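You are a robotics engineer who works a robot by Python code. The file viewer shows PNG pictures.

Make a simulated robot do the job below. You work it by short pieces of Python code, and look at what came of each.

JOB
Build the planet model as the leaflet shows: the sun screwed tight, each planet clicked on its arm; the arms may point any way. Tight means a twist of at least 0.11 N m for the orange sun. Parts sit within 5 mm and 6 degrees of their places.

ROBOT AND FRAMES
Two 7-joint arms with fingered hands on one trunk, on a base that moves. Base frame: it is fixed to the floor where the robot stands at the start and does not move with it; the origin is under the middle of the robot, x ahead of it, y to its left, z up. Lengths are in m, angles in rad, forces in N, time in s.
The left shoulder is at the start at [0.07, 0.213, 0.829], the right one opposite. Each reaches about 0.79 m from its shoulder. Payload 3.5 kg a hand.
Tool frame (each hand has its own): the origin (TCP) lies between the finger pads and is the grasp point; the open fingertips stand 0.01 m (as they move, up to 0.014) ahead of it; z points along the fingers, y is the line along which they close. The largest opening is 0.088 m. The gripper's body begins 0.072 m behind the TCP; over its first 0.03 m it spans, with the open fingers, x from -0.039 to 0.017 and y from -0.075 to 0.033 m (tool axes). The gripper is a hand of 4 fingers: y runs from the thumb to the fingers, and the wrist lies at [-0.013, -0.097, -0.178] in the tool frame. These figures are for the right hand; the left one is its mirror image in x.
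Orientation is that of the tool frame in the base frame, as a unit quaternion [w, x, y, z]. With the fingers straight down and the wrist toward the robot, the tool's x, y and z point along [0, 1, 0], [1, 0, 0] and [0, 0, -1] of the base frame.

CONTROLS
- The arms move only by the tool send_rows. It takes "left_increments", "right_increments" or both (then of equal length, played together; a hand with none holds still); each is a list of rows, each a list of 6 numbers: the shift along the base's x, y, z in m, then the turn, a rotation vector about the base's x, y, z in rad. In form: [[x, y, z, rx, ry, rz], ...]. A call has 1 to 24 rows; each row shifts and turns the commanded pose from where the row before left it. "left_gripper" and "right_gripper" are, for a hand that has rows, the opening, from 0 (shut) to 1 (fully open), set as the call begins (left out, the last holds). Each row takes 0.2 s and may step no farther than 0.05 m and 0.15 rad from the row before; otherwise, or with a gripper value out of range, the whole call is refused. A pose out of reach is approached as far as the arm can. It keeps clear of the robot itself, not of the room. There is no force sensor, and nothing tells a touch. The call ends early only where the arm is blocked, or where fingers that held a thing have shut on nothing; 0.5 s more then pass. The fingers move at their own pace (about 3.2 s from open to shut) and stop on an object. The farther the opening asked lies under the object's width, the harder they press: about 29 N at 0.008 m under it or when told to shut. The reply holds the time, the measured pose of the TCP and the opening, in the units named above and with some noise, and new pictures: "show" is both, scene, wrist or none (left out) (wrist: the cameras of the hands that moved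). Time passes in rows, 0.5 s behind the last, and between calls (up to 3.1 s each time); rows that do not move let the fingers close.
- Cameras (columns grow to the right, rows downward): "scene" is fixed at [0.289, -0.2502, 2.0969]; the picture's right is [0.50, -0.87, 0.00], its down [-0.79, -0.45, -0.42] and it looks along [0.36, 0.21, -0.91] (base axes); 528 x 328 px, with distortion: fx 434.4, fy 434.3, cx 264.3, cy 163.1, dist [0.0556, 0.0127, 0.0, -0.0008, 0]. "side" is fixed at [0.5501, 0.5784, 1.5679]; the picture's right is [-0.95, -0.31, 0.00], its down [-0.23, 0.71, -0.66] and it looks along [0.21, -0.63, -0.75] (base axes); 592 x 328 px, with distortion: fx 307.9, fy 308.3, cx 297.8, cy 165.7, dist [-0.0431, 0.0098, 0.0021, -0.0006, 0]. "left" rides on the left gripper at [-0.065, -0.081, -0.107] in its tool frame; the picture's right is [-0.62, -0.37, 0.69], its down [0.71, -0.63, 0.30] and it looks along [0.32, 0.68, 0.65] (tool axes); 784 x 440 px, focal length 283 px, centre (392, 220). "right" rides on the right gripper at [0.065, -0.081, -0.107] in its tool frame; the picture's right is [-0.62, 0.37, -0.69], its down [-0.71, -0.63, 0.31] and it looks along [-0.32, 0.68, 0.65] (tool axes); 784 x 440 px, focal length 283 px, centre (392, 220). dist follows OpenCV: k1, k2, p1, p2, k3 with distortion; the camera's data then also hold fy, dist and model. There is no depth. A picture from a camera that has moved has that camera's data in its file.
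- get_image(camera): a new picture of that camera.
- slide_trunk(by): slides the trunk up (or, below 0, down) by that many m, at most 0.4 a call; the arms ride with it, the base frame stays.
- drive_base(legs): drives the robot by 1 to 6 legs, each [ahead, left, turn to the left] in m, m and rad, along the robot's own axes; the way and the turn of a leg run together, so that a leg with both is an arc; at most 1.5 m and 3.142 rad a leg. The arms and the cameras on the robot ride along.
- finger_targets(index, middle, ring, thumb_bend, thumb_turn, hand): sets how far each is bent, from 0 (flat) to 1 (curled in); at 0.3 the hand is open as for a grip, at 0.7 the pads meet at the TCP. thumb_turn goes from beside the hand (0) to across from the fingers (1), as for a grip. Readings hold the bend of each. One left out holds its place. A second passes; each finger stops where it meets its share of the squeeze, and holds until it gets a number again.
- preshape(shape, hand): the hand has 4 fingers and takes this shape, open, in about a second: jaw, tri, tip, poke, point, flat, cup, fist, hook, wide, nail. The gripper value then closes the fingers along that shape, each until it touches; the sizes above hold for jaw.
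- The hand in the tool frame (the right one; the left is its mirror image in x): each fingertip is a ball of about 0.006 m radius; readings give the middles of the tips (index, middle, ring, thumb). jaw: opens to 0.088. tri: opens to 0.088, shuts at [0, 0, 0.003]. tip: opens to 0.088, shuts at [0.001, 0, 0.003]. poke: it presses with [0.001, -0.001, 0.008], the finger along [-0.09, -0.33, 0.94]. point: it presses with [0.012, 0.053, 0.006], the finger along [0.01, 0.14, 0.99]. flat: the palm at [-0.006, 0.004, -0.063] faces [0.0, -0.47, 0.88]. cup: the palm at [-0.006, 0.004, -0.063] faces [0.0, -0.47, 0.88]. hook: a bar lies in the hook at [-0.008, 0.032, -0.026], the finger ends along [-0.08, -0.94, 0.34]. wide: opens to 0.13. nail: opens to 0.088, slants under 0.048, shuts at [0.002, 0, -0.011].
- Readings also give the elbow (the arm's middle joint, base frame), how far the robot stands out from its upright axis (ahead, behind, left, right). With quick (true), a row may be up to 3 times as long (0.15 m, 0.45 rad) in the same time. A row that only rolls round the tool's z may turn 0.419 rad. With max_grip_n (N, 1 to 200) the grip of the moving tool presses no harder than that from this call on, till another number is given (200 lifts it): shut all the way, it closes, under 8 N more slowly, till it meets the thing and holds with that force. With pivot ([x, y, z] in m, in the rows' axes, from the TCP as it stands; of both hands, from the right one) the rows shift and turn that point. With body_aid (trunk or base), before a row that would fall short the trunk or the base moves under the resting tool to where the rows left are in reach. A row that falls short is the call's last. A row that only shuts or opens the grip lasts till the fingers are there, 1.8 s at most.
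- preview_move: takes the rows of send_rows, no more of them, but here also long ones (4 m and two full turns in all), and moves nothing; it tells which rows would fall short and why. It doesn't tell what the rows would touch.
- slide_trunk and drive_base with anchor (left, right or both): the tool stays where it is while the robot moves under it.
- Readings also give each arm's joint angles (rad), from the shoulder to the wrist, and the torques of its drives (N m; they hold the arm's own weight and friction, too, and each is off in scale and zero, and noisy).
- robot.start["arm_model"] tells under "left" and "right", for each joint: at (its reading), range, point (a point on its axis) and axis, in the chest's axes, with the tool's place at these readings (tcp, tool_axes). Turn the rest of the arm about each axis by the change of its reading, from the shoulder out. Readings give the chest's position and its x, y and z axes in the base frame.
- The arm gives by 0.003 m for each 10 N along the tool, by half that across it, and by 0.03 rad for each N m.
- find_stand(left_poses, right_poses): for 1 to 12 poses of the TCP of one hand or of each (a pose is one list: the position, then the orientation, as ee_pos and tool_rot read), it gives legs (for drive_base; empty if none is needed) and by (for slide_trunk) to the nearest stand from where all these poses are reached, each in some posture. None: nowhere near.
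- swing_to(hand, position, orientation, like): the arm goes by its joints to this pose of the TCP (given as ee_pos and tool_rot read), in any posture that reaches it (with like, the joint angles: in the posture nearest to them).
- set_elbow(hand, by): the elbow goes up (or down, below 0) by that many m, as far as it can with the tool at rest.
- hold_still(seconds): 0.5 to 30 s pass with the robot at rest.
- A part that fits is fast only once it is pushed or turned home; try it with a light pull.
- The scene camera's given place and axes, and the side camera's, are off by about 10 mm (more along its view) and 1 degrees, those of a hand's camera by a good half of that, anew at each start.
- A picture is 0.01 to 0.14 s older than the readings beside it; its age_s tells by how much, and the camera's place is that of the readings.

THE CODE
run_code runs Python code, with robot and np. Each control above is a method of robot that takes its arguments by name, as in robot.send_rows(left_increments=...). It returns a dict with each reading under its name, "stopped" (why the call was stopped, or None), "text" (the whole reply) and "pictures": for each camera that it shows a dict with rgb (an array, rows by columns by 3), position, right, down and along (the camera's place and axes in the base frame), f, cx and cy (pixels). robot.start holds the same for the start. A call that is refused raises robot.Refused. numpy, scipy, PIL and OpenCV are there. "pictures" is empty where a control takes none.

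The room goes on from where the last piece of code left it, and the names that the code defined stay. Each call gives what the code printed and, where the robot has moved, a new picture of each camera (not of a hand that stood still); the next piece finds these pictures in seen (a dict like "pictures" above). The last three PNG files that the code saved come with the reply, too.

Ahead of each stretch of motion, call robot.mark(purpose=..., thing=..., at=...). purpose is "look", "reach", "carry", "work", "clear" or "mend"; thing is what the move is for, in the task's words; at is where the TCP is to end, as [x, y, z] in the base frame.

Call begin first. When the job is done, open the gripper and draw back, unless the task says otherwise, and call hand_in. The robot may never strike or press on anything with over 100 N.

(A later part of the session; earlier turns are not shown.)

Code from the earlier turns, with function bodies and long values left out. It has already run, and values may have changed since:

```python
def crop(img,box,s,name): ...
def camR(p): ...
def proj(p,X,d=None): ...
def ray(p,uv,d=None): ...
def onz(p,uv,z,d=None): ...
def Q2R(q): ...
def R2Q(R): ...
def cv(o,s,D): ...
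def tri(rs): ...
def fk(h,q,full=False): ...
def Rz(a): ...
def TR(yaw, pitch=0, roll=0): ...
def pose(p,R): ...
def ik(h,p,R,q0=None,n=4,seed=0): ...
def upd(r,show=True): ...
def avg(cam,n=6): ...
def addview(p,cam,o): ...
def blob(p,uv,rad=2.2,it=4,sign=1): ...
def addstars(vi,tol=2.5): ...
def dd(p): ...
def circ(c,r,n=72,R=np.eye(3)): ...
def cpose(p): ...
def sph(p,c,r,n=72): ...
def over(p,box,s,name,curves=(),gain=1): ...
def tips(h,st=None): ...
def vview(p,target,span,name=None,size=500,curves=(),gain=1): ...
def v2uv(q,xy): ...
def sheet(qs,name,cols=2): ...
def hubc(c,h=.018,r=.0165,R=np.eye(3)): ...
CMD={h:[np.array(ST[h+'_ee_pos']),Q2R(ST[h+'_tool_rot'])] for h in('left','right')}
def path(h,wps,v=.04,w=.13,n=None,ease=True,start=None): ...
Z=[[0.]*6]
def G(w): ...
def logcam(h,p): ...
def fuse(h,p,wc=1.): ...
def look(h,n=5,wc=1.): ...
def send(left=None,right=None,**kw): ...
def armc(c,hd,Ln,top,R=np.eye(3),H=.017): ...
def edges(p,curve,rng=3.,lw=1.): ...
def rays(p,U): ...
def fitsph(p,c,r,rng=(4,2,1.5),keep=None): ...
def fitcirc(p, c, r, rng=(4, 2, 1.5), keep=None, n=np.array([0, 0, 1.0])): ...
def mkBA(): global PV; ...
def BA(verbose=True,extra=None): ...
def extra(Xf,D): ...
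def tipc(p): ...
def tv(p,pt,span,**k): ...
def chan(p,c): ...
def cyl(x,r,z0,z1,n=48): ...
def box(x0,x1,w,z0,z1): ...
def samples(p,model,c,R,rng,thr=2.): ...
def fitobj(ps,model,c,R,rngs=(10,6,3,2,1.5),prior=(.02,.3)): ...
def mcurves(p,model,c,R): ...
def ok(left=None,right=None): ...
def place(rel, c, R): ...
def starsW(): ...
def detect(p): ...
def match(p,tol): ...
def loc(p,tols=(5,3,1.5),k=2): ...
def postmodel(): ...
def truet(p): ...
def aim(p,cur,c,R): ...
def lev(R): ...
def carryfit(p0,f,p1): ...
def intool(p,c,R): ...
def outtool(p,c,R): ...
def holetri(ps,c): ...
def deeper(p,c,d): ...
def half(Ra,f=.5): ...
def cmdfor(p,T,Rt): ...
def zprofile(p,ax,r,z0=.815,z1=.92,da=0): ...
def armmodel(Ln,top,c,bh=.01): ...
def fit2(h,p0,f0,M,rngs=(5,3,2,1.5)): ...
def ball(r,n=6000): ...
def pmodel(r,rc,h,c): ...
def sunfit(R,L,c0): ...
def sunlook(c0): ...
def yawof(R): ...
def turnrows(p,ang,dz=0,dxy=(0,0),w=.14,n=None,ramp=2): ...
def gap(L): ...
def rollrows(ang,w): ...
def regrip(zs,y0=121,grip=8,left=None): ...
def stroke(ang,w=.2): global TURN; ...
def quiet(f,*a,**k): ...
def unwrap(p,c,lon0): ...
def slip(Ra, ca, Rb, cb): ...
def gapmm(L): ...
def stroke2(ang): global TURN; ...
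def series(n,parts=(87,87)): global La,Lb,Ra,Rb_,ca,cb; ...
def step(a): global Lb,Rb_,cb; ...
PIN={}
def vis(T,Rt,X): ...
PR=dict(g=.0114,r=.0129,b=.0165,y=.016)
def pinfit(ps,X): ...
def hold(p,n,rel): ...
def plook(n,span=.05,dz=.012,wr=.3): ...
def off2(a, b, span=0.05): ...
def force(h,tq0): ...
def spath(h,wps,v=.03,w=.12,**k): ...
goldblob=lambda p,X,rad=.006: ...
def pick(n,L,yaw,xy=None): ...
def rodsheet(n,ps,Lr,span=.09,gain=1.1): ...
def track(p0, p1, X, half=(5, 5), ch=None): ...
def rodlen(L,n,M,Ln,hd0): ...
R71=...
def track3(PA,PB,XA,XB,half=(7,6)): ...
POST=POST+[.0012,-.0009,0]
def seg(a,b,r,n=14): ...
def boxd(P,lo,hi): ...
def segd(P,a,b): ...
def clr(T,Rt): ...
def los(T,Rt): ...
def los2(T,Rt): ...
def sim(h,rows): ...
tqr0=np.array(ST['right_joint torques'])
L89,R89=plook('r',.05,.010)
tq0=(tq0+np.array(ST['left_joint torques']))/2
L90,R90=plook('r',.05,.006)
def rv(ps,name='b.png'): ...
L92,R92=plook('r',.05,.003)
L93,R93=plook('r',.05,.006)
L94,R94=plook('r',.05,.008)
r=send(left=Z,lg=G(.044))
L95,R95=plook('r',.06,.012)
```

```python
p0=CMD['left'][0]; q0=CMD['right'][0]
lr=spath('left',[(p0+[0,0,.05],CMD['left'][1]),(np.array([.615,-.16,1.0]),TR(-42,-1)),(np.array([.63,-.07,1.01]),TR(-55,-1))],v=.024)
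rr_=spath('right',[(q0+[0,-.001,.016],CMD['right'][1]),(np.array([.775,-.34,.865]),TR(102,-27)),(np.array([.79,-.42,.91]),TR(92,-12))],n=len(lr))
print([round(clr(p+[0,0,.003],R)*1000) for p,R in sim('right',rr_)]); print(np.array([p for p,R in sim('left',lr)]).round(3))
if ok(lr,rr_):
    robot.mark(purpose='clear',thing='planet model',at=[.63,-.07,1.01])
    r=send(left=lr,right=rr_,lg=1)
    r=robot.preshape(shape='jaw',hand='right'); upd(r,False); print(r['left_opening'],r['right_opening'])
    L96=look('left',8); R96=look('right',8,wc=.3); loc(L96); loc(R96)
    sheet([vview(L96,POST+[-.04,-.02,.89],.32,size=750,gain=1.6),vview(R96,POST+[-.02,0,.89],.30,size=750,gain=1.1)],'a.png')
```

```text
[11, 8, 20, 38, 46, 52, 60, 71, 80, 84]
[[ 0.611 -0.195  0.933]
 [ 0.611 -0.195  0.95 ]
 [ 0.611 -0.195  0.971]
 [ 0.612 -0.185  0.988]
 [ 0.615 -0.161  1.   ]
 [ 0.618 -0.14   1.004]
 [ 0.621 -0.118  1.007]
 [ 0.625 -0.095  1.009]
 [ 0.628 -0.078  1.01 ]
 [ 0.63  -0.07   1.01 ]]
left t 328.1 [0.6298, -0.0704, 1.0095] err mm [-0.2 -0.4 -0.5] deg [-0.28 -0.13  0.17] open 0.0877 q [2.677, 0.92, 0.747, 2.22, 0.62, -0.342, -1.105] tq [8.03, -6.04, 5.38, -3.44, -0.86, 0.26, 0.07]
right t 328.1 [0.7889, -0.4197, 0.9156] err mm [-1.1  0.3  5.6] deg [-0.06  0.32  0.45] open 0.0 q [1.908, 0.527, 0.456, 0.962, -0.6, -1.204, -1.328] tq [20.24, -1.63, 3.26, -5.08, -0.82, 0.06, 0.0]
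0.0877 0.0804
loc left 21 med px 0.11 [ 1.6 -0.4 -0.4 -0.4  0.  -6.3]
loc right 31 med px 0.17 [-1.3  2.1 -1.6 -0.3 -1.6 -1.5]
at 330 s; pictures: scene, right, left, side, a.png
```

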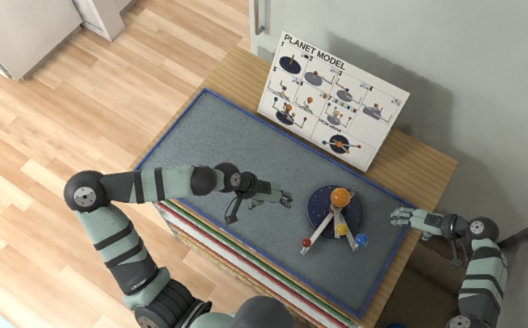

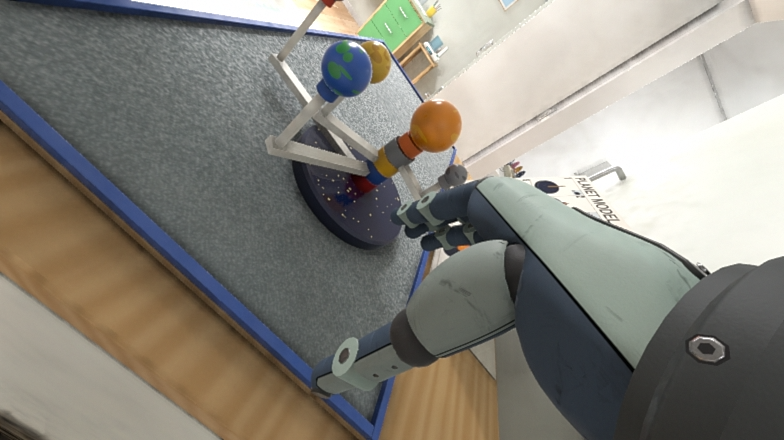

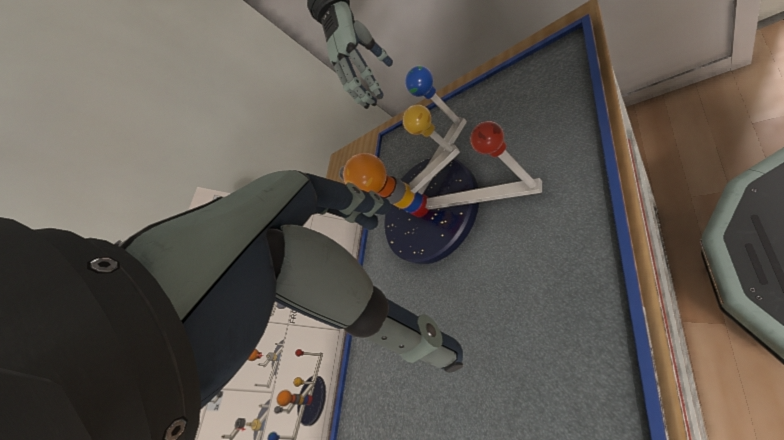

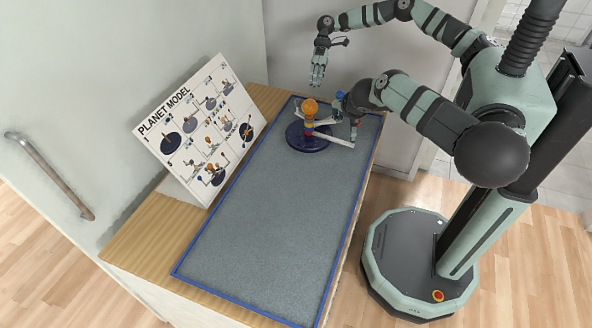

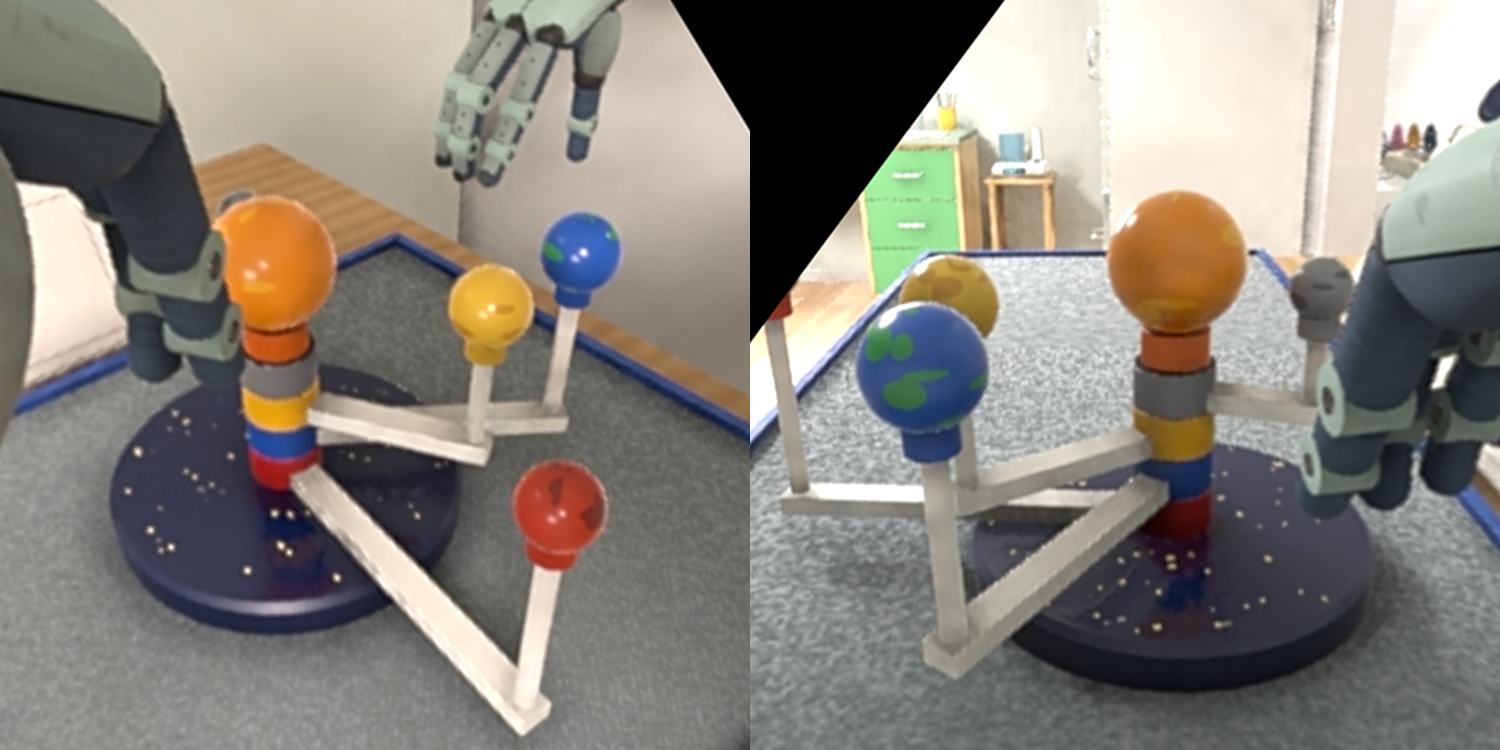

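```python
for n in 'rbyg':
    X=PIN[n]+[0,0,.007+PR[n]]; rays=[]
    for p in(L96,R96):
        if (n,p['cam']) in(('r','right'),('g','left'),('y','right')): continue
        c_,uv,r_,e=fitsph(p,X,PR[n],rng=(4,2,1.5)); t,v=ray(p,uv,dd(p)); s=np.linalg.norm((X-t)[:2])/np.linalg.norm(v[:2]); print(n,p['cam'],((t+v*s-X)*1000).round(1),'e %.2f'%e)
sheet([vview(p,POST+[0,0,.90],.15,size=500,gain=1.1) for p in(R71,R96)]+[vview(R96,PIN['g']+[0,0,.005],.07,size=500,gain=1.2),vview(R95,PIN['y']+[0,0,.005],.07,size=500,gain=1.2),vview(R95,PIN['b']+[0,0,.0],.07,size=500,gain=1.2),vview(L96,PIN['r']+[0,0,.005],.07,size=500,gain=1.5)],'a.png',3)
```

```text
Traceback (most recent call last):
  File "code126", line 6, in <module>
    c_,uv,r_,e=fitsph(p,X,PR[n],rng=(4,2,1.5)); t,v=ray(p,uv,dd(p)); s=np.linalg.norm((X-t)[:2])/np.linalg.norm(v[:2]); print(n,p['cam'],((t+v*s-X)*1000).round(1),'e %.2f'%e)
               ~~~~~~^^^^^^^^^^^^^^^^^^^^^^^^^
  File "code17", line 17, in fitsph
    v=rays(p,U[ok])
TypeError: 'list' object is not callable
at 330 s; pictures: none, as the robot has not moved
```

```python
def outline(p,X,r):
    a=X-cpose(p)[0]; a/=np.linalg.norm(a); u=np.cross(a,[0,0,1.]); u/=np.linalg.norm(u); w=np.cross(a,u); th=np.linspace(0,2*np.pi,40); return X+r*(np.outer(np.cos(th),u)+np.outer(np.sin(th),w))
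def pv(p,n,g): return vview(p,PIN[n]+[0,0,.012],.08,size=500,gain=g,curves=[outline(p,PIN[n]+[0,0,.007+PR[n]],PR[n])])
sheet([vview(p,POST+[0,0,.90],.15,size=500,gain=1.1) for p in(R71,R96)]+[pv(R96,'g',1.2),pv(L96,'y',1.5),pv(R96,'b',1.2),pv(L96,'r',1.5)],'a.png',3)
```

```text
at 330 s; pictures: a.png
```

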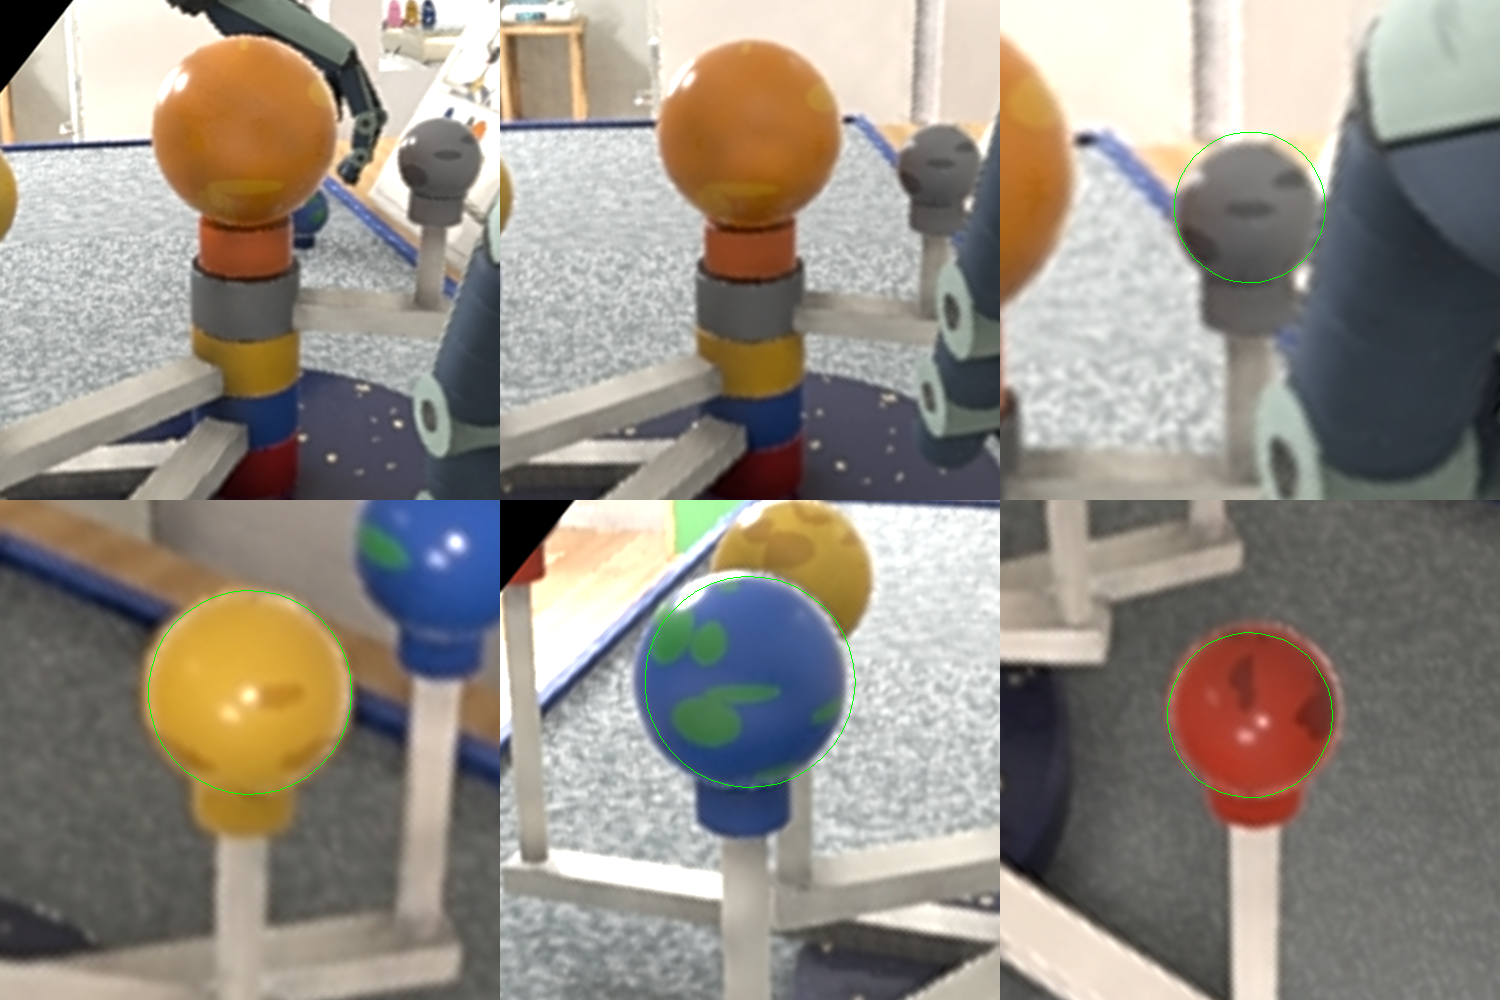

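Request:
hand_in()

```text
Handed in.
```

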